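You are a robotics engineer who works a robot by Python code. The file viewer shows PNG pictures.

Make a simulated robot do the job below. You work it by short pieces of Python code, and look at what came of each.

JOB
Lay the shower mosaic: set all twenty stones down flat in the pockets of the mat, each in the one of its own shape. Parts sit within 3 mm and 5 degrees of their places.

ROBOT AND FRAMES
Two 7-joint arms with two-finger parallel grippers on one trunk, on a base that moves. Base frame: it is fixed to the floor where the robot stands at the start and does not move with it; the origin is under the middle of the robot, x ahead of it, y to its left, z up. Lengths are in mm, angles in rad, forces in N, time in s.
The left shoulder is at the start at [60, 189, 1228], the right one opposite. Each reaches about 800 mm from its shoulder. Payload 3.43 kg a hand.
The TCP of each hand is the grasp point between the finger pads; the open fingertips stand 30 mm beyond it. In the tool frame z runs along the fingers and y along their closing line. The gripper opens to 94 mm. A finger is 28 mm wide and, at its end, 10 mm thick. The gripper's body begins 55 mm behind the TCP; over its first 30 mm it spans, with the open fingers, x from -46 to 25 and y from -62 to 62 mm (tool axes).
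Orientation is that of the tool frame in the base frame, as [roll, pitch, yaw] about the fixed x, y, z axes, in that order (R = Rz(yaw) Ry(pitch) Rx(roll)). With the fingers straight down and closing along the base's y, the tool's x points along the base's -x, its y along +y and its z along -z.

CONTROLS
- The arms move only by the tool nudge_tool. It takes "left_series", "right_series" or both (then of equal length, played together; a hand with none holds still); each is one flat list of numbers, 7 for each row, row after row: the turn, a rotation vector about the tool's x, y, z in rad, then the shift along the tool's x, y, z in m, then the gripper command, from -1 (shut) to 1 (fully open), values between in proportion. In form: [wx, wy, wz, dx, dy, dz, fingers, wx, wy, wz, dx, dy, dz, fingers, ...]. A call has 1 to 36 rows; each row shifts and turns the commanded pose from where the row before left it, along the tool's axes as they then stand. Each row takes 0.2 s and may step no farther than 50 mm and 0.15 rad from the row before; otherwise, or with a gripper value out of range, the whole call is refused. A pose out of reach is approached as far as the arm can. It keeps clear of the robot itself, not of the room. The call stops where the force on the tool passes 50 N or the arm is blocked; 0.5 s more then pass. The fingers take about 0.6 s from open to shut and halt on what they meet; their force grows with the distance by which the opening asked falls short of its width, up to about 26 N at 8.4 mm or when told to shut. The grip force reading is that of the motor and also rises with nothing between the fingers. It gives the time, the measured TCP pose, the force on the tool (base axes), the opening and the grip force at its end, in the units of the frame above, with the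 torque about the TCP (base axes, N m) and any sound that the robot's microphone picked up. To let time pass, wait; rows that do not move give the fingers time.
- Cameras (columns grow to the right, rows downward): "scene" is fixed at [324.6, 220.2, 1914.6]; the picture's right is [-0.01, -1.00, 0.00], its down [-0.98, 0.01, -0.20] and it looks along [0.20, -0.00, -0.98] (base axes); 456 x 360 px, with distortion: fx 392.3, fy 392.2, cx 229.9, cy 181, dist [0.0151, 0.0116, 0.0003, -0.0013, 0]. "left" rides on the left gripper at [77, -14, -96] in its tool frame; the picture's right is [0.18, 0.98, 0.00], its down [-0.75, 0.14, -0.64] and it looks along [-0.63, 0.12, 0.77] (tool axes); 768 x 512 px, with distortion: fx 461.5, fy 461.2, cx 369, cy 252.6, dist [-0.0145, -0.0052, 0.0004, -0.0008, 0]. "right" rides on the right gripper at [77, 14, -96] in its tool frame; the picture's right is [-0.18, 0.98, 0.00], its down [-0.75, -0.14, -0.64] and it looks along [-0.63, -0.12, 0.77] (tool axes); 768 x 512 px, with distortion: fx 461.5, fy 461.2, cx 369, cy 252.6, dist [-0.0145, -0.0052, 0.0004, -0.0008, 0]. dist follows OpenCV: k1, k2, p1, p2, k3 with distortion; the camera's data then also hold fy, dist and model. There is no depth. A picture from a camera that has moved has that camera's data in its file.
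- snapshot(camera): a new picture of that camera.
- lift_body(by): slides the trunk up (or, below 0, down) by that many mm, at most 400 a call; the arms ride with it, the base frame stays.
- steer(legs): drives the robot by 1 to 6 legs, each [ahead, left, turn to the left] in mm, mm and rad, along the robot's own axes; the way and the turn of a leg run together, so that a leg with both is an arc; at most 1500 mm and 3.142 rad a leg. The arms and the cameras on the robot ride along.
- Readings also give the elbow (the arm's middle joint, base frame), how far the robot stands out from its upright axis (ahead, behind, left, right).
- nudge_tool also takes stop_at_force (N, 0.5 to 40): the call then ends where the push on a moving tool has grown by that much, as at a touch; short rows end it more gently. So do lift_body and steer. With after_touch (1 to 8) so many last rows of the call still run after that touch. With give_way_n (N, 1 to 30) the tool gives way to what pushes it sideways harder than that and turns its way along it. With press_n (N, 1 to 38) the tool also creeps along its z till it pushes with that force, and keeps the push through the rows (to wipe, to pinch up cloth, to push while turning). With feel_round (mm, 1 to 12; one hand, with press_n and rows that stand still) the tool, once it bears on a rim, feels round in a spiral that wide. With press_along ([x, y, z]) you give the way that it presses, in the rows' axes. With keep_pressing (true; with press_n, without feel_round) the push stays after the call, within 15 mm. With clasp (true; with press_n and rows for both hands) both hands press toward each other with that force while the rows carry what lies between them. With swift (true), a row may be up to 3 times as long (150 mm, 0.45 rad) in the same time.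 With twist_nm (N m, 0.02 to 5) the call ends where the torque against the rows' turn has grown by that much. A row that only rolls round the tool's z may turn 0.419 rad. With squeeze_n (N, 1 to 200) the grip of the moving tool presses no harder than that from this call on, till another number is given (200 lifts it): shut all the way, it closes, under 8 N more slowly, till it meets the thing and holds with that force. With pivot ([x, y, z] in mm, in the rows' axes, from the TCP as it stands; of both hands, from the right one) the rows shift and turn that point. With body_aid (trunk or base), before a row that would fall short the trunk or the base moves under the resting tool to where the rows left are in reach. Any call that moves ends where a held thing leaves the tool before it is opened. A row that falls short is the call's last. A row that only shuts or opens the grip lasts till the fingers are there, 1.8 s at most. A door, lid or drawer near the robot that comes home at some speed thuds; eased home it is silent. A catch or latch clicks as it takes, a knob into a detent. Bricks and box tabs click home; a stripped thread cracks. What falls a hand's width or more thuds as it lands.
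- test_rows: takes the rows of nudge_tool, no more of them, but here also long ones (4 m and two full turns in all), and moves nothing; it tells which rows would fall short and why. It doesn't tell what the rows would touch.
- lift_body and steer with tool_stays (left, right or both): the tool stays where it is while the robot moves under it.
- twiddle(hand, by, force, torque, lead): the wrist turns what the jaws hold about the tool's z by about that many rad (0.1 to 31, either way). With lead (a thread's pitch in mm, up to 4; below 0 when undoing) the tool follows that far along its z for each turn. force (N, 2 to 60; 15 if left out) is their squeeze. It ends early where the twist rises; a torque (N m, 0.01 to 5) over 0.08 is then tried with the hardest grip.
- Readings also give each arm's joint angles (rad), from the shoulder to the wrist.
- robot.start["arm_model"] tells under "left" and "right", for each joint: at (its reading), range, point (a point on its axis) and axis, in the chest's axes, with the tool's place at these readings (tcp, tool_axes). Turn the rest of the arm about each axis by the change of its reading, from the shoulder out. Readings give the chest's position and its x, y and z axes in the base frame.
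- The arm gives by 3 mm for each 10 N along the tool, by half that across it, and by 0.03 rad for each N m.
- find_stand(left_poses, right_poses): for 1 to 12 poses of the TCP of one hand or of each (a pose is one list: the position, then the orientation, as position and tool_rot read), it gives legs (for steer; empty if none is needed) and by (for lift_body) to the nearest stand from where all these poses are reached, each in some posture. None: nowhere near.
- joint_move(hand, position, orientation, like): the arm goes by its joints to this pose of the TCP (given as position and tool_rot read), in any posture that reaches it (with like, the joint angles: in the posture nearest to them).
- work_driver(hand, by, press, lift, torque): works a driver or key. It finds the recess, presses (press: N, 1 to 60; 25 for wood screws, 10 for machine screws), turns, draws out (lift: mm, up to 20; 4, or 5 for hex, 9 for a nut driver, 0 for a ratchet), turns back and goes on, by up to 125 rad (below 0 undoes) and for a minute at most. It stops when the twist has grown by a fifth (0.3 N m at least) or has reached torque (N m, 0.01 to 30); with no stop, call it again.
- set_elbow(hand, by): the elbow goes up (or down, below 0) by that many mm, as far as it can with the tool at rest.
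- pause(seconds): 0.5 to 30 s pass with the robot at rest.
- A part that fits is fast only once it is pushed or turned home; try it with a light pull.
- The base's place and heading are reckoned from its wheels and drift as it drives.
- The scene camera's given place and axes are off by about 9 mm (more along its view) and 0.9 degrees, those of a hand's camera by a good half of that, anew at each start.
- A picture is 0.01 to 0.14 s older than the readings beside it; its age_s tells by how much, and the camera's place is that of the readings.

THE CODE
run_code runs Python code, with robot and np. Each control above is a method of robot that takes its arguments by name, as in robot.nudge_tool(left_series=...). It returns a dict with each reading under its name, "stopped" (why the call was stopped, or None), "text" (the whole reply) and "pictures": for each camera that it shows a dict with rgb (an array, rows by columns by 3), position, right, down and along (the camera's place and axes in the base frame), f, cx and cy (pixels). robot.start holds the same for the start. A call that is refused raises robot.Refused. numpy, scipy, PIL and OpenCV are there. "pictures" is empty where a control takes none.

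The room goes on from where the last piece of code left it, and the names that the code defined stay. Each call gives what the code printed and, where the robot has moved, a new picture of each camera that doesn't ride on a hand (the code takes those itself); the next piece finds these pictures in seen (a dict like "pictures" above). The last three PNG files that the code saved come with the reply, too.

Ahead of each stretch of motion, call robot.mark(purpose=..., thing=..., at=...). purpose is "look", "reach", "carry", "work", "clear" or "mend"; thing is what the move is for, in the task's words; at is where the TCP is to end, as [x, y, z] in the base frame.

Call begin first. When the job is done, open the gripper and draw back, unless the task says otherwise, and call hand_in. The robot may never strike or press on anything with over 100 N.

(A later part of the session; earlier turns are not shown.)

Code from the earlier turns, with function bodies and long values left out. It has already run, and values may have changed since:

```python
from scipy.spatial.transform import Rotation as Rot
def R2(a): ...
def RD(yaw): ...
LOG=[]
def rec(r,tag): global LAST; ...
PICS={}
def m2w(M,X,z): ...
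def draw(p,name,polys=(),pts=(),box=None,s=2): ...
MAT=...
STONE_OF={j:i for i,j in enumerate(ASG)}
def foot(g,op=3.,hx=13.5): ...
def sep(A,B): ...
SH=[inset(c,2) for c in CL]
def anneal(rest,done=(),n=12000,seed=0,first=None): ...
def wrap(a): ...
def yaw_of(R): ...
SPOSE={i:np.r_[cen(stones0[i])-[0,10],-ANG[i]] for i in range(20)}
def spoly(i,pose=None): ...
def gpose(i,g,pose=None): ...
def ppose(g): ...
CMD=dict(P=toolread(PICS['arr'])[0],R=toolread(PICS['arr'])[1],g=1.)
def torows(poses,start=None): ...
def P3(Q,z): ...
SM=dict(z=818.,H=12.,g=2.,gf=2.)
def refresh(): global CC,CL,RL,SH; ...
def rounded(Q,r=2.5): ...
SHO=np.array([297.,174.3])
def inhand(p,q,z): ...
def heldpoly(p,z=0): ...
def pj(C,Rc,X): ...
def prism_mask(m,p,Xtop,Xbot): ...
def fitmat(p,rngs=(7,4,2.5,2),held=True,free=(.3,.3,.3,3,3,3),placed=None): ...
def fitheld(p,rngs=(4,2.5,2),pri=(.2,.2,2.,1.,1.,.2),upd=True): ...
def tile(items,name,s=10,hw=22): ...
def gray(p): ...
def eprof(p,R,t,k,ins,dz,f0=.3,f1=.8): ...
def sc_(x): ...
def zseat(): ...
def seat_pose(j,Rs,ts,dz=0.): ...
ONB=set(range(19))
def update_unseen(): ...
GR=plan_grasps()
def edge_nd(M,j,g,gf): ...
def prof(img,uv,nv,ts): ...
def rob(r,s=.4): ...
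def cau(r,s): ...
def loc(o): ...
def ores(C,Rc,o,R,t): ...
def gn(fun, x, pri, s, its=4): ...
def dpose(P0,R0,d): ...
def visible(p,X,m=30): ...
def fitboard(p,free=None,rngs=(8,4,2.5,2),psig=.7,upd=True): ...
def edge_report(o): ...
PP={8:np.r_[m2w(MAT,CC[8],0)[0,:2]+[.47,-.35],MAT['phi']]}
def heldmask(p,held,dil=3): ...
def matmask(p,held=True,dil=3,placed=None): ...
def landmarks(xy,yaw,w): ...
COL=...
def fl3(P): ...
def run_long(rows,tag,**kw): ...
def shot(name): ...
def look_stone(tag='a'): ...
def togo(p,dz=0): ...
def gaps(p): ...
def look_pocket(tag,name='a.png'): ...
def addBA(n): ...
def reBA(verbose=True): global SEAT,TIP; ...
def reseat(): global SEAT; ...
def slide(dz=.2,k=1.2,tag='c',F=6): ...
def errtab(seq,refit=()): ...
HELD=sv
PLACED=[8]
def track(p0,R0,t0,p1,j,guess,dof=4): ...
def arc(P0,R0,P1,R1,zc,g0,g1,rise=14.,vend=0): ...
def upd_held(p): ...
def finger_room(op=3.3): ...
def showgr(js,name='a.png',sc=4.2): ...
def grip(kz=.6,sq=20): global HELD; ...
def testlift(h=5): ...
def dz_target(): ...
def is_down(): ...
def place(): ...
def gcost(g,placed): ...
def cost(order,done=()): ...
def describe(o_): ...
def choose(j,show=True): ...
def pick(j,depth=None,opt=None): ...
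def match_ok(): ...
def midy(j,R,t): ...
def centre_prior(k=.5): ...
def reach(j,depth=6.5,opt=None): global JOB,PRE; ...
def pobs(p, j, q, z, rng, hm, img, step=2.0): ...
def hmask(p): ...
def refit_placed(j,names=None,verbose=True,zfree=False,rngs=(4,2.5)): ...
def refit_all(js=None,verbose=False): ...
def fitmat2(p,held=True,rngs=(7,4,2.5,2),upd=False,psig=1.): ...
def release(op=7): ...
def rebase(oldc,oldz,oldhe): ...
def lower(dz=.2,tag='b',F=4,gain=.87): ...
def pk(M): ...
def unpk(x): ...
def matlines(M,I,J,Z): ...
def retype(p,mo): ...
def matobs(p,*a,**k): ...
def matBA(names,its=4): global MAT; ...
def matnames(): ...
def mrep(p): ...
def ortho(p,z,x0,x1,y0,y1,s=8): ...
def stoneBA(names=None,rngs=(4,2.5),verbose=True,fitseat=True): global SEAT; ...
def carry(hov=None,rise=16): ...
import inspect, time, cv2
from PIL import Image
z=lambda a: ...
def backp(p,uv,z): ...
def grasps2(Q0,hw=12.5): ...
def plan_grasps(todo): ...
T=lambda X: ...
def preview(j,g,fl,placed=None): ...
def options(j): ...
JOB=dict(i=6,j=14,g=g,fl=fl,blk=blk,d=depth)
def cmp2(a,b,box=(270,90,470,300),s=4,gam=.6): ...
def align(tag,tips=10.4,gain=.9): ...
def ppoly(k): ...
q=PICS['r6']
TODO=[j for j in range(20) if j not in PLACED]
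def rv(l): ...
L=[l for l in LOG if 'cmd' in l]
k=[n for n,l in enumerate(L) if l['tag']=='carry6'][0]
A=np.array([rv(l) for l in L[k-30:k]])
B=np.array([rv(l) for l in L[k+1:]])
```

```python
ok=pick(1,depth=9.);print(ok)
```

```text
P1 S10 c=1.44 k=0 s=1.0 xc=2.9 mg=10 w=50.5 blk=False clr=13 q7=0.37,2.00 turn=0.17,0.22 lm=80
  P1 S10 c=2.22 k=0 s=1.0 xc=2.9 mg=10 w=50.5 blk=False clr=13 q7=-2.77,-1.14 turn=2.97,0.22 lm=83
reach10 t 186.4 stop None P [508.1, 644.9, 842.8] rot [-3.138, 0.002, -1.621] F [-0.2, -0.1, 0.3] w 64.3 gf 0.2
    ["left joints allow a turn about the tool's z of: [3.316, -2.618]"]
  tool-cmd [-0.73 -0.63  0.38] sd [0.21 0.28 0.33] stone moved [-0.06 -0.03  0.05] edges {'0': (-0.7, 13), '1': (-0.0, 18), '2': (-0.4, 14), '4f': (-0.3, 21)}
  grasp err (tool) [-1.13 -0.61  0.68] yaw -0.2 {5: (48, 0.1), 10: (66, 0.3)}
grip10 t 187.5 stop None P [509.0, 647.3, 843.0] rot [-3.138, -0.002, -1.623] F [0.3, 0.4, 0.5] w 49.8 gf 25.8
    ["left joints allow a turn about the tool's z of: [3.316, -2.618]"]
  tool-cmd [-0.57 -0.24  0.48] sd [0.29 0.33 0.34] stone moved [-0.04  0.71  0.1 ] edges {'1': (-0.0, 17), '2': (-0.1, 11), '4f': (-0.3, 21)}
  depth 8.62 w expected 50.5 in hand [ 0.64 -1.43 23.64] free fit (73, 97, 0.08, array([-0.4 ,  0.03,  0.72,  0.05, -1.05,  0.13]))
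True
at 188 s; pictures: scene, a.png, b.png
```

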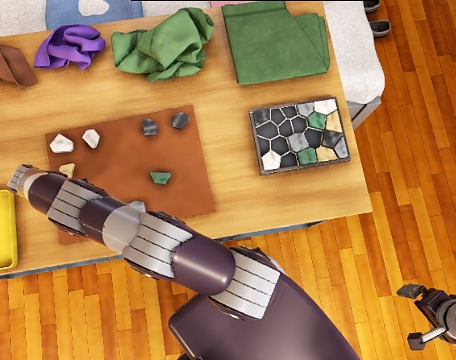

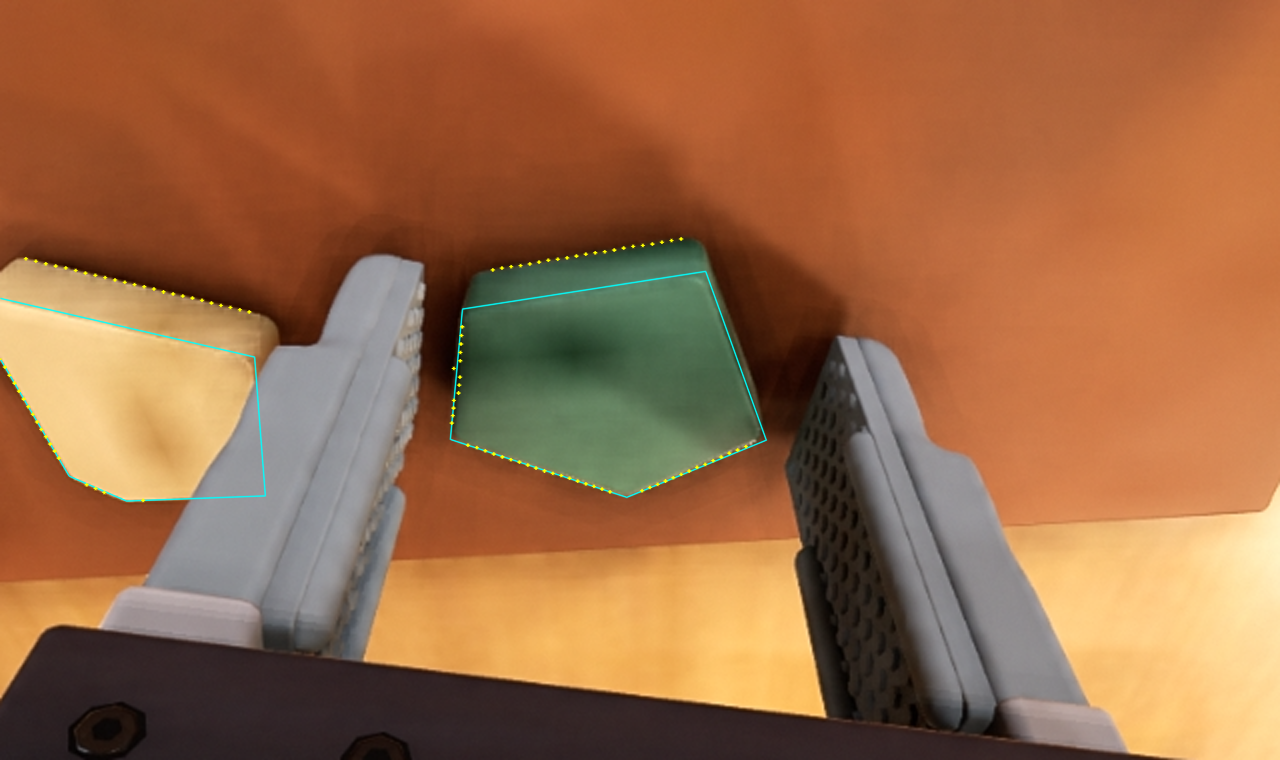

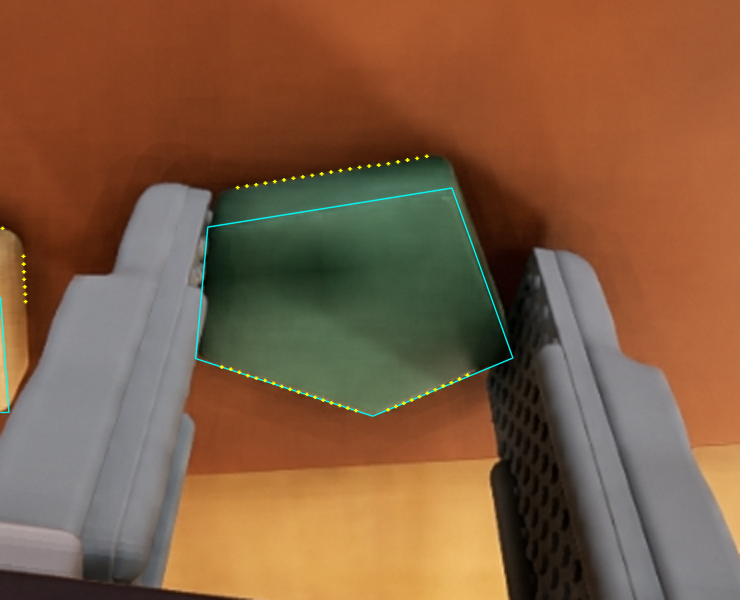

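```python
OFF=np.array([.8,-.3,.8])
p=carry()
```

```text
carry10 t 193.0 stop None P [750.8, 54.0, 857.6] rot [-3.139, -0.003, -1.404] F [0.7, 1.1, -1.0] w 49.8 gf 25.8
    ["left joints allow a turn about the tool's z of: [4.887, -0.873]"]
   mat n=288 med=0.24 sd=[0.1  0.08 0.18] stones={12: (27, 0.4), 0: (19, 0.2), 15: (33, 0.2)} tool-cmd [-0.35 -0.35  0.99]
   held check (73, 97, 0.08, array([-0.06, -0.06,  0.16, -0.08, -0.11,  0.05]))
   to go [ 1.2   0.06 -9.39] yaw -0.02 gaps [ 2.41  1.    0.01 -0.07  1.44] tips over ribs 9.73
   held (73, 97, 0.09, array([-0.04, -0.05,  0.12, -0.02, -0.02,  0.05])) to go [ 1.16  0.02 -9.26] yaw 0.01
   mid (np.float64(0.26), 0.6) finger room {} to go [ 1.28  0.04 -9.26]
at 193 s; pictures: scene, a.png
```

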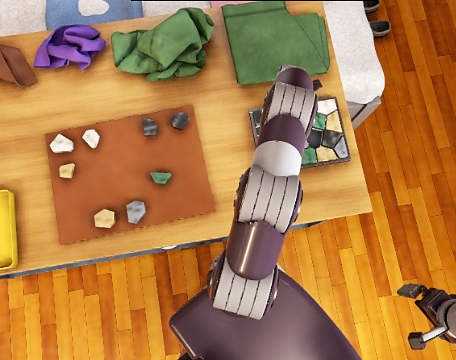

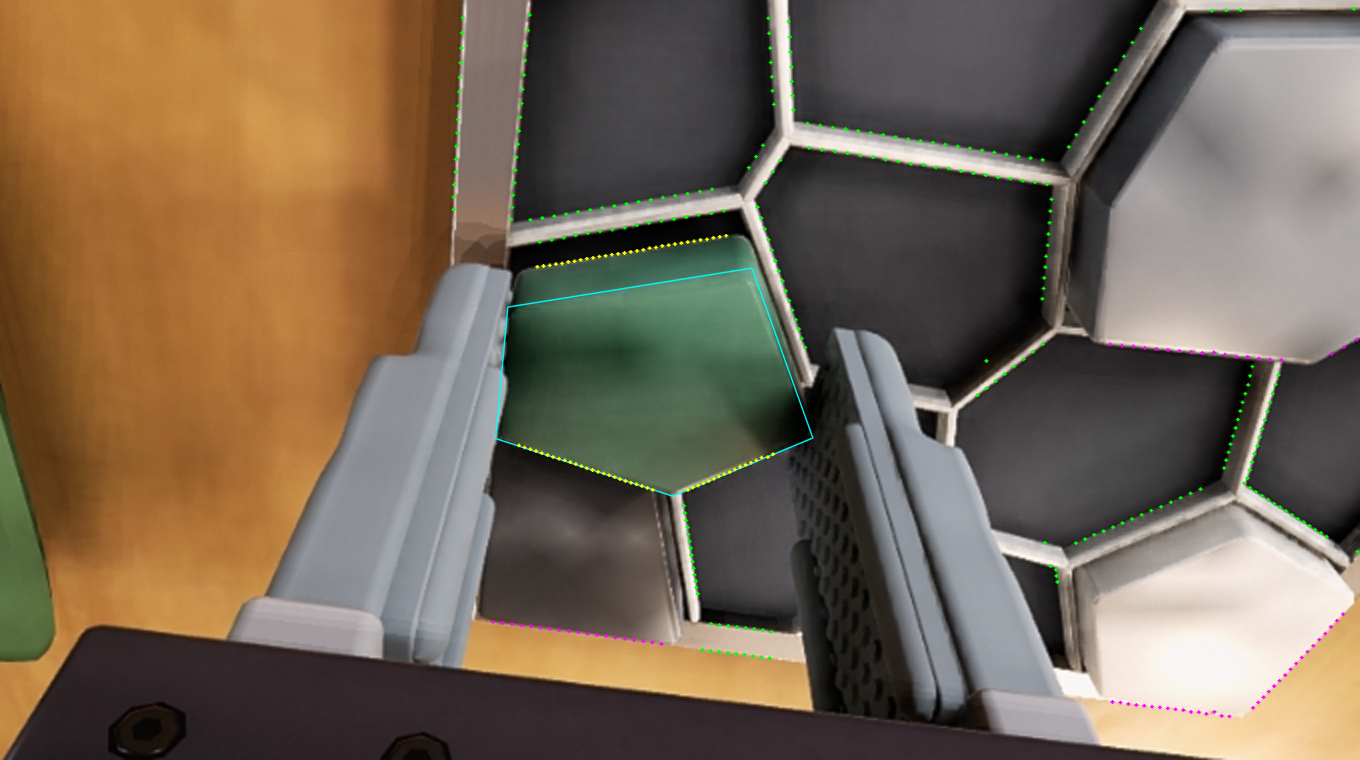

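```python
ok=place();print(ok)
```

```text
set10 t 194.2 stop None P [752.9, 55.0, 849.1] rot [-3.139, -0.003, -1.404] F [-1.2, -0.7, -0.2] w 49.8 gf 26.1
    ["left joints allow a turn about the tool's z of: [4.887, -0.873]"]
   mat n=275 med=0.34 sd=[0.1  0.08 0.18] stones={12: (21, 0.4), 15: (17, 0.1)} tool-cmd [0.5  0.35 1.13]
   held check (72, 97, 0.08, array([-0.42, -0.  ,  0.46,  0.05,  0.16,  0.21]))
   to go [-0.66 -0.69  0.07] yaw -0.01 gaps [0.47 0.18 0.91 1.81 1.17] tips over ribs 0.41
rel10 t 195.1 stop None P [753.2, 54.8, 849.0] rot [3.141, -0.001, -1.395] F [-0.8, -0.7, 1.2] w 56.7 gf 0.0
    ["left joints allow a turn about the tool's z of: [4.887, -0.873]"]
   mat n=285 med=0.37 sd=[0.1  0.08 0.18] stones={12: (21, 0.4), 15: (17, 0.1), 1: (23, 0.1)} tool-cmd [0.73 0.11 1.09]
   stone moved [-0.06  0.02 -0.43  0.03] corr {1: 1.0, 2: 0.99, 3: 0.98, 4: 1.0} top over seat -0.49 off centre [0.6  0.71] turn 0.1
True
at 195 s; pictures: scene, b.png, c.png
```

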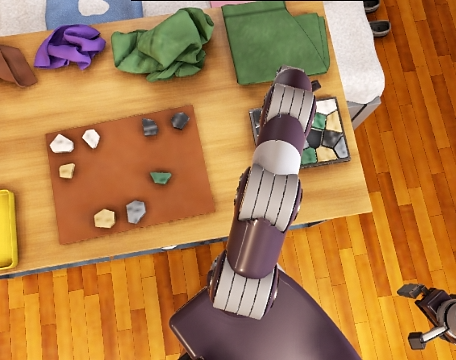

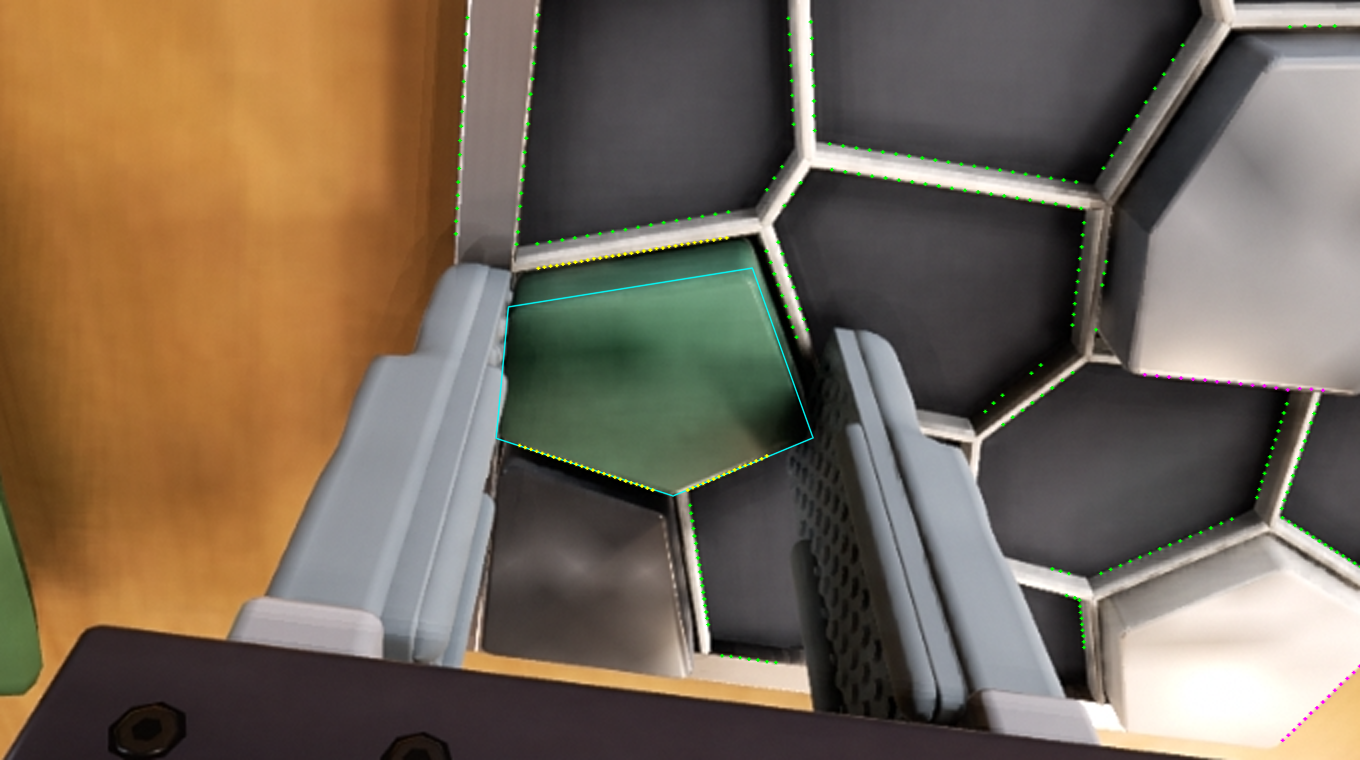

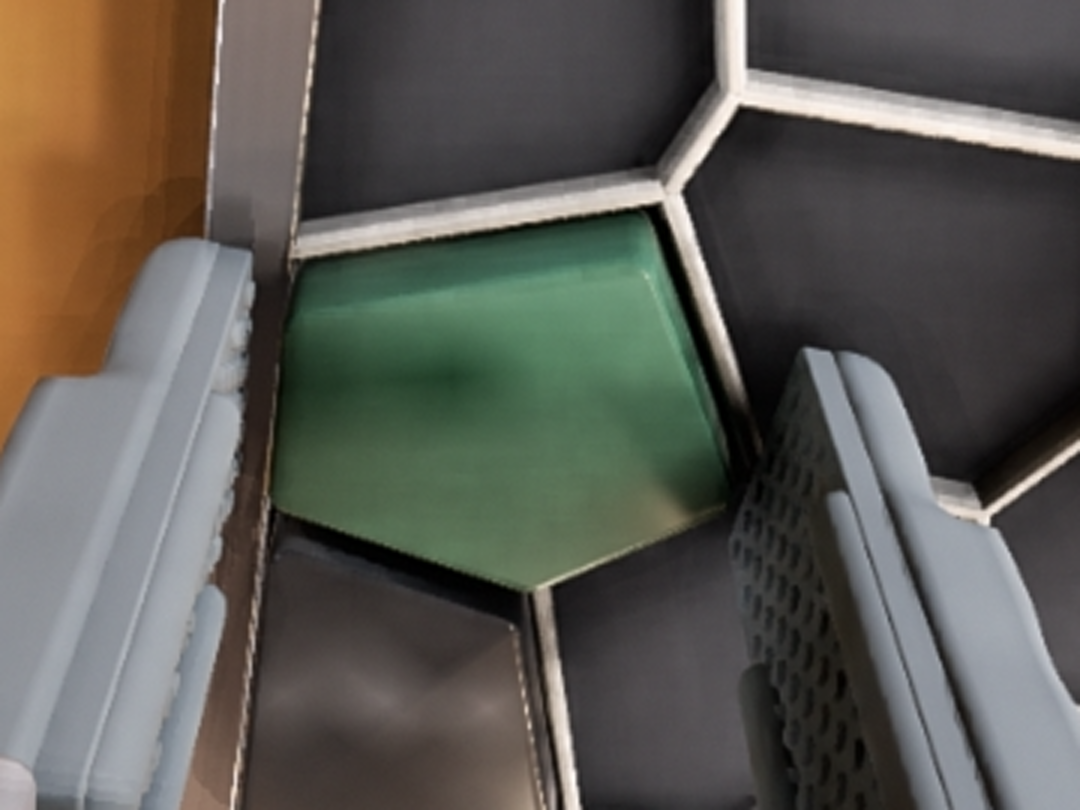

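```python
for j in (10,16,7,11,5):
    print('P',j)
    for g,fl,qa,qb,t1,t2,lm in options(j):
        if g['sb']>7: print('   k',g['k'],'s',g['s'],'fl %.0f'%fl,'q7 %.2f %.2f turn %.2f %.2f'%(qa,qb,t1,t2),'lm',lm,'blk' if g['blk']&set(PLACED) else '', 'sb %.1f'%g['sb'])
```

```text
P 10
   k 0 s -12.0 fl 0 q7 -2.25 0.38 turn 3.34 1.77 lm 67  sb 7.2
   k 0 s -12.0 fl 3 q7 0.89 -2.76 turn 0.20 4.52 lm 80  sb 7.2
P 16
   k 0 s 10.0 fl 0 q7 -0.43 2.20 turn 1.61 1.62 lm 67 blk sb 7.9
   k 0 s 10.0 fl 3 q7 2.72 -0.95 turn 1.53 4.67 lm 96 blk sb 7.9
   k 4 s 5.0 fl 0 q7 -2.36 0.26 turn 3.54 1.62 lm 39 blk sb 8.7
   k 4 s 5.0 fl 3 q7 0.78 -2.88 turn 0.40 4.67 lm 44 blk sb 8.7
   k 4 s 7.0 fl 0 q7 -2.36 0.26 turn 3.54 1.62 lm 36 blk sb 8.7
   k 4 s 7.0 fl 3 q7 0.78 -2.88 turn 0.40 4.67 lm 44 blk sb 8.7
P 7
   k 0 s 0.0 fl 0 q7 0.01 -1.60 turn 1.37 2.38 lm 83 blk sb 10.0
   k 0 s 0.0 fl 3 q7 -3.13 1.54 turn 4.51 3.90 lm 71 blk sb 10.0
   k 0 s 1.0 fl 0 q7 0.01 -1.60 turn 1.37 2.38 lm 83 blk sb 10.0
   k 0 s 1.0 fl 3 q7 -3.13 1.54 turn 4.51 3.90 lm 65 blk sb 10.0
   k 0 s 3.0 fl 0 q7 0.01 -1.61 turn 1.37 2.38 lm 87 blk sb 10.0
   k 0 s 3.0 fl 3 q7 -3.13 1.53 turn 4.51 3.90 lm 66 blk sb 10.0
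   k 1 s 0.0 fl 0 q7 0.94 -0.67 turn 0.43 2.38 lm 36 blk sb 8.7
   k 1 s 0.0 fl 3 q7 -2.20 2.48 turn 3.57 3.90 lm 58 blk sb 8.7
   k 1 s 1.0 fl 0 q7 0.95 -0.67 turn 0.43 2.38 lm 40 blk sb 8.6
   k 1 s 1.0 fl 3 q7 -2.20 2.47 turn 3.57 3.90 lm 57 blk sb 8.6
   k 1 s 3.0 fl 0 q7 0.95 -0.67 turn 0.43 2.38 lm 41 blk sb 8.6
   k 1 s 3.0 fl 3 q7 -2.19 2.47 turn 3.57 3.90 lm 57 blk sb 8.6
   k 3 s -5.0 fl 0 q7 -2.66 2.00 turn 4.04 3.90 lm 65 blk sb 7.5
   k 3 s -5.0 fl 3 q7 0.48 -1.14 turn 0.90 2.38 lm 61 blk sb 7.5
   k 3 s -4.0 fl 0 q7 -2.66 2.00 turn 4.04 3.90 lm 59 blk sb 7.7
   k 3 s -4.0 fl 3 q7 0.48 -1.14 turn 0.90 2.38 lm 62 blk sb 7.7
   k 3 s 0.0 fl 0 q7 -2.66 2.01 turn 4.04 3.90 lm 63 blk sb 7.8
   k 3 s 0.0 fl 3 q7 0.48 -1.13 turn 0.90 2.38 lm 60 blk sb 7.8
   k 4 s -4.0 fl 0 q7 -1.78 2.88 turn 3.16 3.90 lm 60 blk sb 8.9
   k 4 s -4.0 fl 3 q7 1.37 -0.26 turn 0.02 2.38 lm 52 blk sb 8.9
   k 4 s -3.0 fl 0 q7 -1.78 2.88 turn 3.16 3.90 lm 59  sb 8.9
   k 4 s -3.0 fl 3 q7 1.36 -0.26 turn 0.02 2.38 lm 52  sb 8.9
   k 4 s 0.0 fl 0 q7 -1.78 2.89 turn 3.16 3.90 lm 52 blk sb 9.0
   k 4 s 0.0 fl 3 q7 1.36 -0.26 turn 0.02 2.38 lm 51 blk sb 9.0
P 11
   k 2 s -3.0 fl 0 q7 -2.12 1.29 turn 2.68 1.91 lm 103 blk sb 7.6
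   k 2 s -3.0 fl 3 q7 1.02 -1.85 turn 0.46 4.37 lm 93 blk sb 7.6
   k 2 s 2.0 fl 0 q7 -2.13 1.30 turn 2.68 1.91 lm 109 blk sb 10.1
   k 2 s 2.0 fl 3 q7 1.01 -1.84 turn 0.46 4.37 lm 95 blk sb 10.1
   k 4 s -5.0 fl 0 q7 0.31 -2.55 turn 0.25 4.37 lm 104 blk sb 9.5
   k 4 s -5.0 fl 3 q7 -2.83 0.59 turn 3.39 1.91 lm 53 blk sb 9.5
P 5
   k 2 s -2.0 fl 0 q7 1.44 1.44 turn 0.73 1.25 lm 59 blk sb 10.1
   k 2 s -2.0 fl 3 q7 -1.70 -1.70 turn 2.41 1.25 lm 48 blk sb 10.1
at 195 s; pictures: none, as the robot has not moved
```

```python
def room(j,g,op=3.5):
    out={}
    for F in foot(g,op=op,hx=14):
        F=m2w(MAT,F,0)[:,:2]
        for k in PLACED:
            d=sep(F,ppoly(k)[:,:2])
            if d<5: out[k]=round(float(d),1)
    return out
for g in grasps2(SH[7]):
    if g['k']==4 and -5<=g['s']<=1: print(g['s'],room(7,g),room(7,g,2.5))
for g in grasps2(SH[2]):
    if g['k']==0 and -1<=g['s']<=5: print('P2',g['s'],room(2,g))
```

```text
-5.0 {1: 2.9, 8: 3.4, 12: -0.9} {1: 3.9, 8: 3.4, 12: -0.9}
-4.0 {1: 2.9, 8: 2.4, 12: 0.1} {1: 3.9, 8: 2.4, 12: 0.1}
-3.0 {1: 2.9, 8: 1.4, 12: 1.1} {1: 3.9, 8: 1.4, 12: 1.1}
-2.0 {1: 2.9, 8: 0.4, 12: 2.1} {1: 3.9, 8: 0.4, 12: 2.1}
-1.0 {1: 2.9, 8: -0.6, 12: 3.1} {1: 3.9, 8: -0.6, 12: 3.1}
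0.0 {1: 2.9, 8: -1.6, 12: 4.1} {1: 3.9, 8: -1.6, 12: 4.1}
1.0 {1: 2.9, 8: -2.6} {1: 3.9, 8: -2.6}
P2 -1.0 {}
P2 0.0 {1: 4.1}
P2 1.0 {1: 3.1}
P2 2.0 {1: 2.4}
P2 3.0 {1: 1.9}
P2 4.0 {1: 1.4}
P2 5.0 {1: 0.8}
at 195 s; pictures: none, as the robot has not moved
```

```python
import itertools
TT=np.array([-.165,.986]);SHO0=SHO.copy();SHO1=SHO0+TT*105
TODO=[j for j in range(20) if j not in PLACED]
for j in TODO: print(j,round(np.linalg.norm(SPOSE[STONE_OF[j]][:2]-SHO1)),round(np.linalg.norm(m2w(MAT,CC[j],0)[0,:2]-SHO1)),end=' | ')
OP={}
for j in TODO:
    OP[j]=[];i=STONE_OF[j];best=max(g['sb'] for g in GR[j])
    for g in GR[j]:
        if g['sb']<min(7.8,best-.2): continue
        a,ya=gpose(i,g);b,yb=ppose(g)
        for fl in(0,np.pi): OP[j].append((g,fl,a,ya+fl,b,yb+fl,landmarks(b,yb+fl,g['w'])))
def plan_rest(P0,y0,todo,placed,stepped):
    from functools import lru_cache
    def ay(P,s): return np.arctan2(P[1]-s[1],P[0]-s[0])
    def leg(P,y,Q,z,s):
        qa,qb=wrap(y-ay(P,s)),wrap(z-ay(Q,s))
        if abs(qb)>2.8 or np.linalg.norm(Q[:2]-s)>545: return 1e3
        return max(np.linalg.norm(Q[:2]-P[:2])/44,abs(qb-qa+wrap(ay(Q,s)-ay(P,s)))/.147)*.2
    @lru_cache(None)
    def f(rest,last,st):
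        if not rest: return 0,()
        P,y=(P0,y0) if last is None else OP[last[0]][last[1]][4:6];pl=set(placed)|(set(todo)-rest);best=(1e9,())
        for s2 in ((True,) if st else (False,True)):
            s=SHO1 if s2 else SHO0;Pn=P[:2]+TT*105*(s2 and not st)
            for j in rest:
                for n,(g,fl,a,ya,b,yb,lm) in enumerate(OP[j]):
                    blk=bool(g['blk']&pl) or j==7
                    c=leg(Pn,y,a,ya,s)+leg(a,ya,b,yb,s)+(4+.8*max(0,9.8-g['sb']) if blk else .5*max(0,9.8-g['sf']))+max(0,55-lm)*.03
                    if c>500: continue
                    r=f(rest-{j},(j,n),s2)
                    if c+r[0]<best[0]: best=(c+r[0],((j,n,s2,blk,round(c,1)),)+r[1])
        return best
    return f(frozenset(todo),None,stepped)
t0=time.time();c,seq=plan_rest(CMD['P'],yaw_of(CMD['R']),TODO,PLACED,False);print('\n',c,time.time()-t0)
for j,n,s2,blk,c in seq:
    g,fl,a,ya,b,yb,lm=OP[j][n];print('P',j,'opt',n,'k',g['k'],'s',g['s'],'xc %.0f'%g['xc'],'fl %.0f'%fl,'stepped',s2,'blk',blk,'lm',lm,c)
```

```text
2 489 555 | 5 263 473 | 6 515 503 | 7 465 535 | 10 311 427 | 11 315 449 | 13 556 526 | 16 464 425 | 
 1000000000.0 4.126442193984985
at 195 s; pictures: none, as the robot has not moved
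```

```python
print(LAST['text'])
def trial(P,yaw):
    rows=[(CMD['P']+[0,0,30],CMD['R'],CMD['g']),(np.r_[(CMD['P'][:2]+P[:2])/2,886.],RD(yaw_of(CMD['R'])+wrap(yaw-yaw_of(CMD['R']))/2),0.),(np.array(P,float),RD(yaw),0.)]
    return robot.test_rows(left_series=torows(rows))['text']
for ang,z in ((-.5,850),(-.5,886),(.8,843),(.8,886)):
    for d in (552,558,564,570):
        P=np.r_[SHO+d*np.array([np.cos(ang),np.sin(ang)]),z]
        print(ang,z,d,trial(P,ang+1.)[:110].replace('\n',' '))
```

```text
time_s: 195.1
left_position: [753.2, 54.8, 849.0]
left_tool_rot: [3.141, -0.001, -1.395]
left_contact_force: [-0.8, -0.7, 1.2]
left_mean force: [-0.08, -0.09, 0.42]
left_wrist_torque: [0.02, -0.01, -0.01]
left_gripper_width: 56.7
left_finger_force: 0.0
left_joint angles: [0.641, 1.08, 0.464, 1.052, 0.002, 0.543, 2.002]
left_elbow: [585.4, 97.9, 1268.0]
right_position: [230.4, -225.5, 1036.0]
right_tool_rot: [-3.139, -0.002, 2.245]
right_contact_force: [0.3, 0.6, -0.3]
right_mean force: [-0.03, -0.12, -0.11]
right_wrist_torque: [0.01, -0.02, 0.0]
right_gripper_width: 94.1
right_finger_force: 0.1
right_joint angles: [-0.272, 0.339, 0.223, 2.278, -0.002, 0.302, 0.274]
right_elbow: [136.3, -158.9, 1487.0]
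left joints allow a turn about the tool's z of: [4.887, -0.873]
trunk travel left (down, up): [-796.0, 194.0]
robot x, y, heading: [114.5, 102.2, -0.895]
stands out: [539.0, 247.0, 525.0, 268.0]
chest position: [114.2, 102.8, 1224.7]
chest axes: [[0.624, -0.7814, -0.0016], [0.7814, 0.624, -0.0011], [0.0018, -0.0006, 1.0]]
-0.5 850 552 every row is in reach
-0.5 850 558 every row is in reach
-0.5 850 564 left hand would fall short: row 3 (row 3: joint 6 at its end (1 is at the shoulder); short by 4.0 mm and 0.035
-0.5 850 570 left hand would fall short: row 3 (row 3: joint 6 at its end (1 is at the shoulder); short by 13.0 mm and 0.08
-0.5 886 552 every row is in reach
-0.5 886 558 every row is in reach
-0.5 886 564 every row is in reach
-0.5 886 570 left hand would fall short: row 3 (row 3: joint 6 at its end (1 is at the shoulder); short by 9.0 mm and 0.07 
0.8 843 552 every row is in reach
0.8 843 558 every row is in reach
0.8 843 564 left hand would fall short: row 3 (row 3: joint 6 at its end (1 is at the shoulder); short by 3.0 mm and 0.0 r
0.8 843 570 left hand would fall short: row 3 (row 3: joint 6 at its end (1 is at the shoulder); short by 12.0 mm and 0.0 
0.8 886 552 every row is in reach
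0.8 886 558 every row is in reach
0.8 886 564 every row is in reach
0.8 886 570 left hand would fall short: row 3 (row 3: joint 6 at its end (1 is at the shoulder); short by 7.0 mm and 0.0 r
at 195 s; pictures: scene
```

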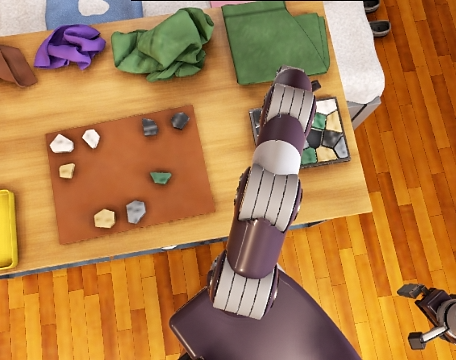

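```python
NN=np.array([.986,.165]);STEP=TT*105+NN*8;SHO1=SHO0+STEP
src=inspect.getsource(plan_rest).replace('>545','>554').replace('TT*105*','STEP*')
exec(src)
t0=time.time();c,seq=plan_rest(CMD['P'],yaw_of(CMD['R']),TODO,PLACED,False);print(c,time.time()-t0)
for j,n,s2,blk,c in seq:
    g,fl,a,ya,b,yb,lm=OP[j][n];s=SHO1 if s2 else SHO0;print('P',j,'opt',n,'k',g['k'],'s',g['s'],'xc %.0f'%g['xc'],'fl %.0f'%fl,'stepped',s2,'blk',blk,'lm',lm,c,round(np.linalg.norm(a-s)),round(np.linalg.norm(b-s)))
for j in (2,13):
    for g,fl,a,ya,b,yb,lm in OP[j]: print(j,g['k'],g['s'],fl,round(np.linalg.norm(a-SHO1)),round(np.linalg.norm(b-SHO1)),lm)
```

```text
69.11650893363435 13.437341928482056
P 2 opt 1 k 0 s 2.0 xc 3 fl 3 stepped True blk False lm 66 5.6 486 546
P 13 opt 2 k 0 s -7.0 xc -9 fl 0 stepped True blk True lm 45 12.2 548 521
P 10 opt 0 k 0 s -12.0 xc -12 fl 0 stepped True blk False lm 67 4.8 296 431
P 11 opt 0 k 2 s 2.0 xc 2 fl 0 stepped True blk True lm 109 8.9 308 445
P 5 opt 0 k 2 s -2.0 xc -2 fl 0 stepped True blk True lm 59 8.1 260 470
P 7 opt 4 k 0 s 3.0 xc 1 fl 0 stepped True blk True lm 87 8.4 455 526
P 16 opt 2 k 4 s 5.0 xc 7 fl 0 stepped True blk True lm 39 9.6 457 417
P 6 opt 4 k 3 s 0.0 xc 1 fl 0 stepped True blk True lm 62 11.4 505 500
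2 0 2.0 0 486 546 72
2 0 2.0 3.141592653589793 486 546 66
2 0 3.0 0 487 545 72
2 0 3.0 3.141592653589793 487 545 73
2 1 -7.0 0 477 554 69
2 1 -7.0 3.141592653589793 477 554 63
13 0 -11.0 0 548 523 40
13 0 -11.0 3.141592653589793 548 523 16
13 0 -7.0 0 548 521 45
13 0 -7.0 3.141592653589793 548 521 15
13 2 -6.0 0 557 528 94
13 2 -6.0 3.141592653589793 557 528 58
13 5 7.0 0 556 525 77
13 5 7.0 3.141592653589793 556 525 47
at 195 s; pictures: none, as the robot has not moved
```

```python
STEP=TT*112+NN*9;SHO1=SHO0+STEP
src2=src.replace("or np.linalg.norm(Q[:2]-s)>554","or np.linalg.norm(Q[:2]-s)>554 or np.linalg.norm(Q[:2]-s)<315").replace("4+.8*","4+1.3*")
exec(src2)
t0=time.time();c,seq=plan_rest(CMD['P'],yaw_of(CMD['R']),TODO,PLACED,False);print(c,time.time()-t0)
for j,n,s2,blk,c in seq:
    g,fl,a,ya,b,yb,lm=OP[j][n];s=SHO1 if s2 else SHO0;print('P',j,'opt',n,'k',g['k'],'s',g['s'],'xc %.0f'%g['xc'],'fl %.0f'%fl,'stepped',s2,'blk',blk,'lm',lm,c,round(np.linalg.norm(a-s)),round(np.linalg.norm(b-s)),'q7 %.2f %.2f'%(wrap(ya-np.arctan2(*(a-s)[::-1])),wrap(yb-np.arctan2(*(b-s)[::-1]))))
```

```text
72.41957551856471 14.097520112991333
P 10 opt 0 k 0 s -12.0 xc -12 fl 0 stepped False blk False lm 67 7.3 338 388 q7 -2.25 0.38
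P 11 opt 0 k 2 s 2.0 xc 2 fl 0 stepped False blk True lm 109 8.9 398 390 q7 -2.13 1.30
P 5 opt 0 k 2 s -2.0 xc -2 fl 0 stepped False blk True lm 59 8.1 337 427 q7 1.44 1.44
P 2 opt 1 k 0 s 2.0 xc 3 fl 3 stepped True blk False lm 66 5.2 481 549 q7 -1.03 2.25
P 6 opt 0 k 1 s -5.0 xc -5 fl 0 stepped True blk True lm 62 12.4 503 505 q7 2.19 -0.29
P 16 opt 2 k 4 s 5.0 xc 7 fl 0 stepped True blk True lm 39 10.0 455 421 q7 -2.14 0.49
P 7 opt 4 k 0 s 3.0 xc 1 fl 0 stepped True blk True lm 87 8.8 454 530 q7 0.26 -1.42
P 13 opt 5 k 2 s -6.0 xc -6 fl 3 stepped True blk True lm 58 11.6 552 533 q7 -2.34 -2.06
at 195 s; pictures: none, as the robot has not moved
```

```python
def optof(j,n):
    g,fl=OP[j][n][:2];i=STONE_OF[j];q=SPOSE[i]
    F=[(f-CC[j])@R2(q[2]).T+q[:2] for f in foot(g,op=7.5,hx=14)]
    clr=min([99]+[sep(f,spoly(k)) for f in F for k in ONB if k!=i and np.linalg.norm(SPOSE[k][:2]-q[:2])<135]);print('clearance on board',round(clr,1));assert clr>3
    return (0,g,fl,bool(g['blk']&set(PLACED)))
ok=pick(10,depth=9.2,opt=optof(10,0));print(ok)
```

```text
clearance on board 45.6
reach13 t 201.5 stop None P [563.6, 381.3, 842.1] rot [3.138, 0.002, 1.55] F [0.0, -0.7, 0.5] w 45.9 gf 0.0
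    ["left joints allow a turn about the tool's z of: [0.698, -5.236]"]
  tool-cmd [-1.53  1.85 -0.28] sd [0.29 0.35 0.35] stone moved [ 0.09 -0.25 -0.18] edges {'0': (-0.0, 38), '1f': (-0.4, 18), '2f': (-0.4, 15), '3': (-0.0, 21)}
  grasp err (tool) [-1.55  1.58  0.02] yaw -0.8 {4: (45, 0.4), 13: (92, 0.2)}
grip13 t 202.6 stop None P [564.9, 378.9, 843.6] rot [-3.14, 0.002, 1.534] F [-0.4, -0.8, -1.0] w 30.8 gf 26.1
    ["left joints allow a turn about the tool's z of: [0.698, -5.236]"]
  tool-cmd [-0.71  0.83 -0.16] sd [0.63 0.63 0.42] stone moved [ 0.55 -1.32  0.31] edges {'0': (0.1, 14), '1f': (0.1, 18), '3': (0.1, 19)}
  depth 9.09 w expected 31.7 in hand [11.73  2.48 23.17] free fit (76, 116, 0.05, array([ 0.1 , -0.02, -0.25, -0.21,  0.26, -0.24]))
True
at 203 s; pictures: scene, a.png, b.png
```

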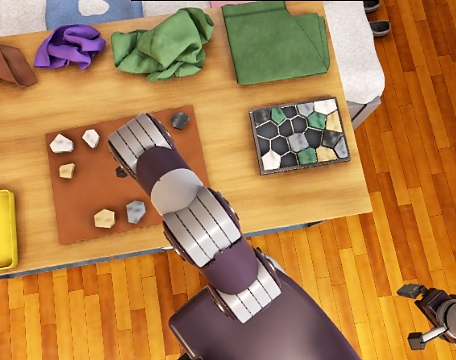

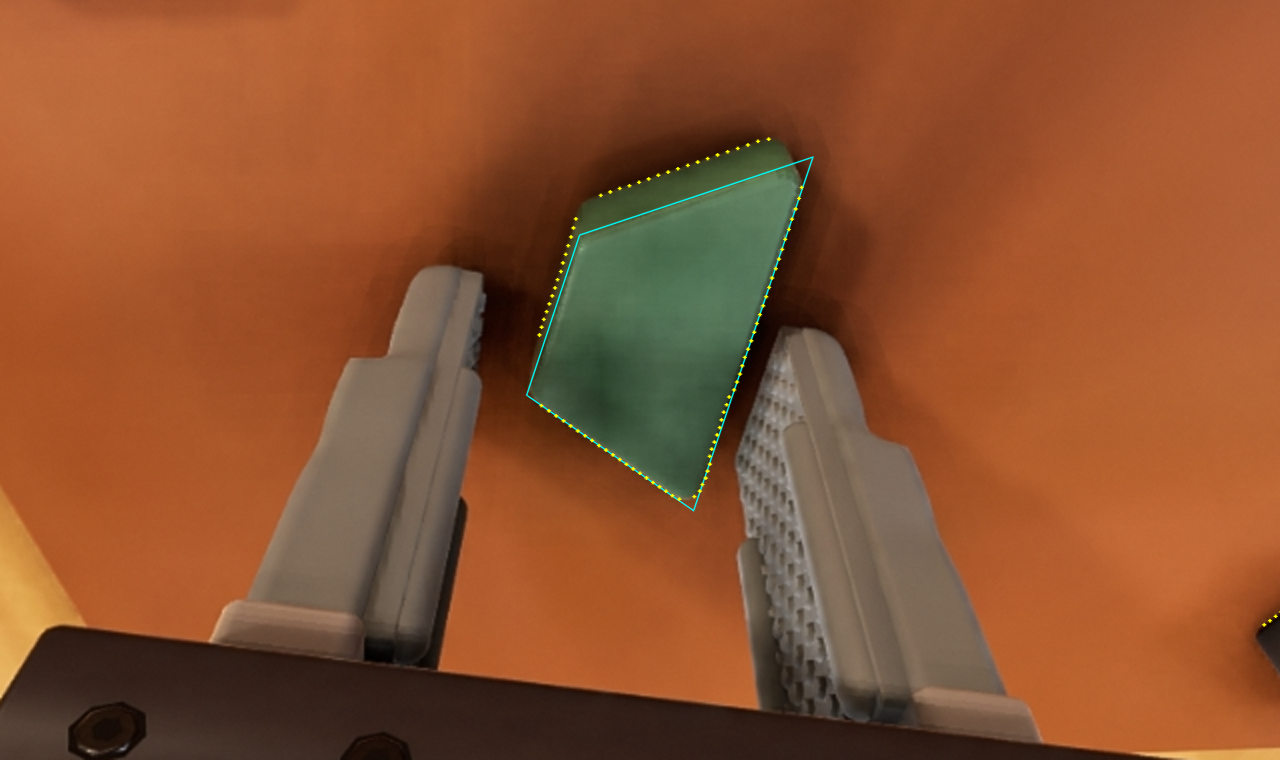

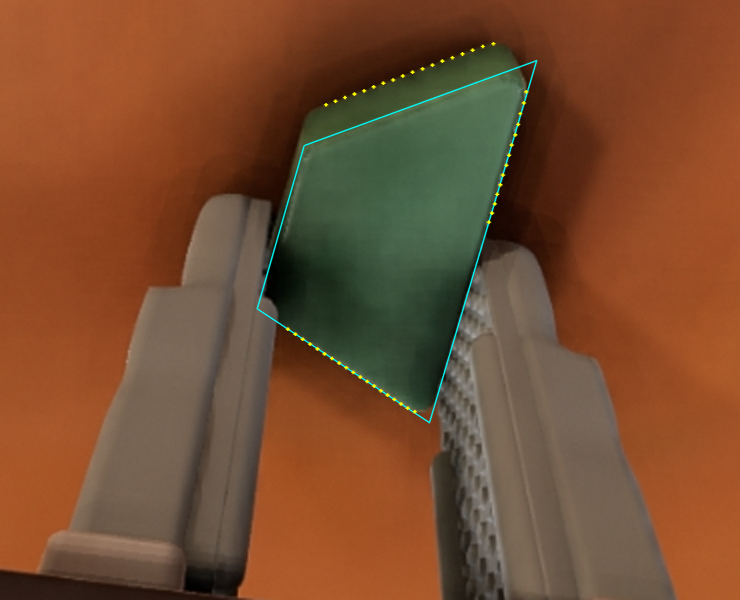

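```python
p=carry()
```

```text
carry13 t 206.9 stop None P [675.1, 93.0, 857.8] rot [-3.139, -0.004, -2.98] F [0.3, 0.5, -0.8] w 30.8 gf 25.3
    ["left joints allow a turn about the tool's z of: [3.316, -2.618]"]
   mat n=224 med=0.23 sd=[0.15 0.08 0.19] stones={12: (18, 0.2), 0: (12, 0.1), 15: (4, 0.2), 1: (8, 0.8)} tool-cmd [-0.68 -0.17  1.34]
   held check (76, 116, 0.09, array([-0.1 ,  0.3 ,  0.55, -0.49,  0.32, -0.4 ]))
   to go [ 1.58 -0.08 -9.79] yaw -0.31 gaps [ 0.78 -0.51  0.87  2.36] tips over ribs 9.64
   held (76, 116, 0.11, array([-0.07,  0.31,  0.55, -0.16,  0.12, -0.31])) to go [ 1.55 -0.43 -9.24] yaw -0.49
   mid (np.float64(0.32), 0.1) finger room {} to go [ 1.54 -0.35 -9.24]
at 207 s; pictures: scene, a.png
```

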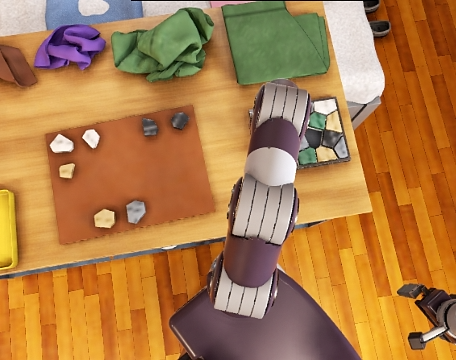

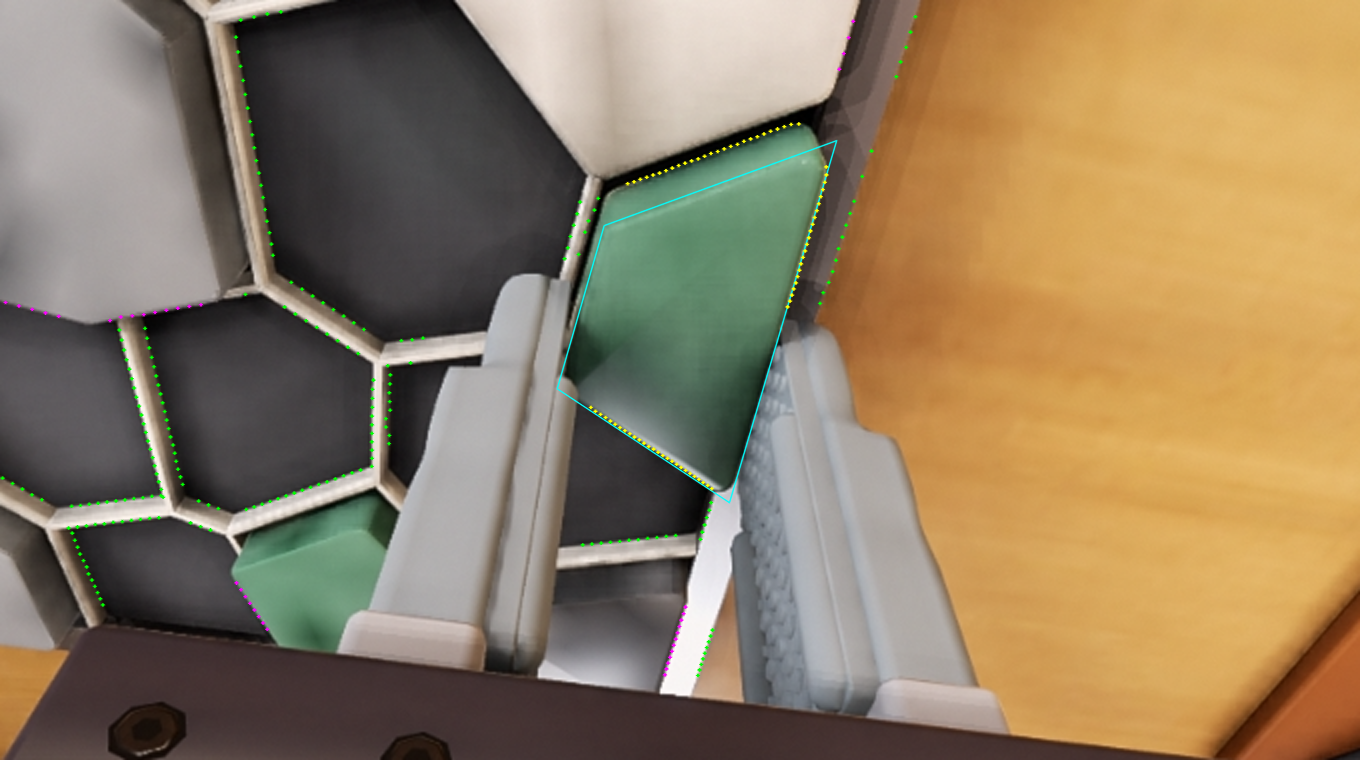

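```python
Image.fromarray(cmp2('s13g','c13a',box=(290,50,490,270),gam=.8)).save('b.png')
def reset_held():
    HELD['R'],HELD['t']=inhand(HELD['p'],SPOSE[HELD['i']],SM['z']);fitheld(HELD['p'],rngs=(3,2,2),pri=(.8,.8,1.2,1.,1.,.5),upd=True);print('mid',centre_prior(.35),'to go',togo(JOB['p']),gaps(JOB['p']))
reset_held()
```

```text
mid (np.float64(-0.03), 0.1) to go (array([ 1.63, -0.12, -9.91]), np.float64(-0.006319919715693789)) [ 0.71 -0.56  0.89  2.42]
at 207 s; pictures: b.png
```

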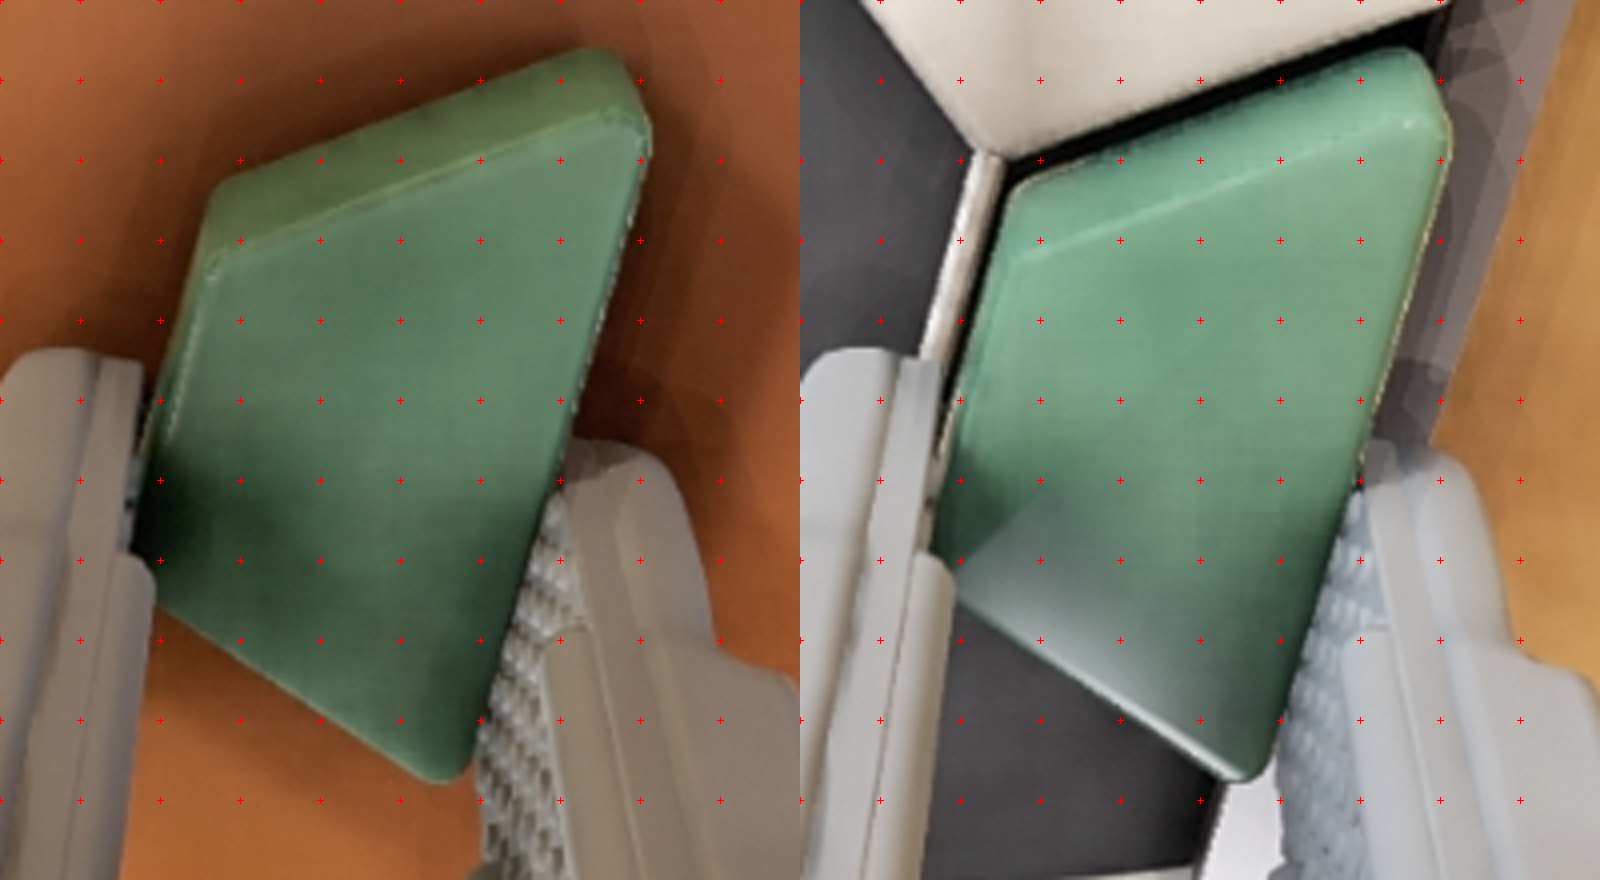

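```python
ok=place();print(ok)
```

```text
set13 t 208.2 stop None P [676.7, 94.1, 848.4] rot [-3.139, 0.001, -2.988] F [-1.2, -0.5, 1.5] w 30.8 gf 25.9
    ["left joints allow a turn about the tool's z of: [3.316, -2.618]"]
   mat n=218 med=0.26 sd=[0.13 0.08 0.17] stones={12: (17, 0.2), 0: (8, 0.1), 15: (4, 0.2)} tool-cmd [-0.65  0.26  2.01]
   held check (78, 116, 0.15, array([-0.02,  0.18,  0.37, -0.16,  0.55, -0.42]))
   to go [ 0.09 -0.47 -0.95] yaw 0.10 gaps [0.66 1.12 1.34 1.09] tips over ribs 0.74
rel13 t 208.8 stop None P [677.2, 93.8, 848.3] rot [-3.141, -0.001, -2.988] F [0.0, -0.1, 2.8] w 37.8 gf 0.0
    ["left joints allow a turn about the tool's z of: [3.316, -2.618]"]
   mat n=210 med=0.22 sd=[0.14 0.08 0.17] stones={12: (17, 0.2), 0: (8, 0.1), 15: (4, 0.4), 10: (28, 0.2)} tool-cmd [-0.27  0.15  1.96]
   stone moved [ 0.13 -0.02 -0.69  0.08] corr {0: 0.98, 1: 0.97, 3: 1.0} top over seat 0.26 off centre [0.04 0.47] turn 0.0
True
at 209 s; pictures: scene, b.png, c.png
```

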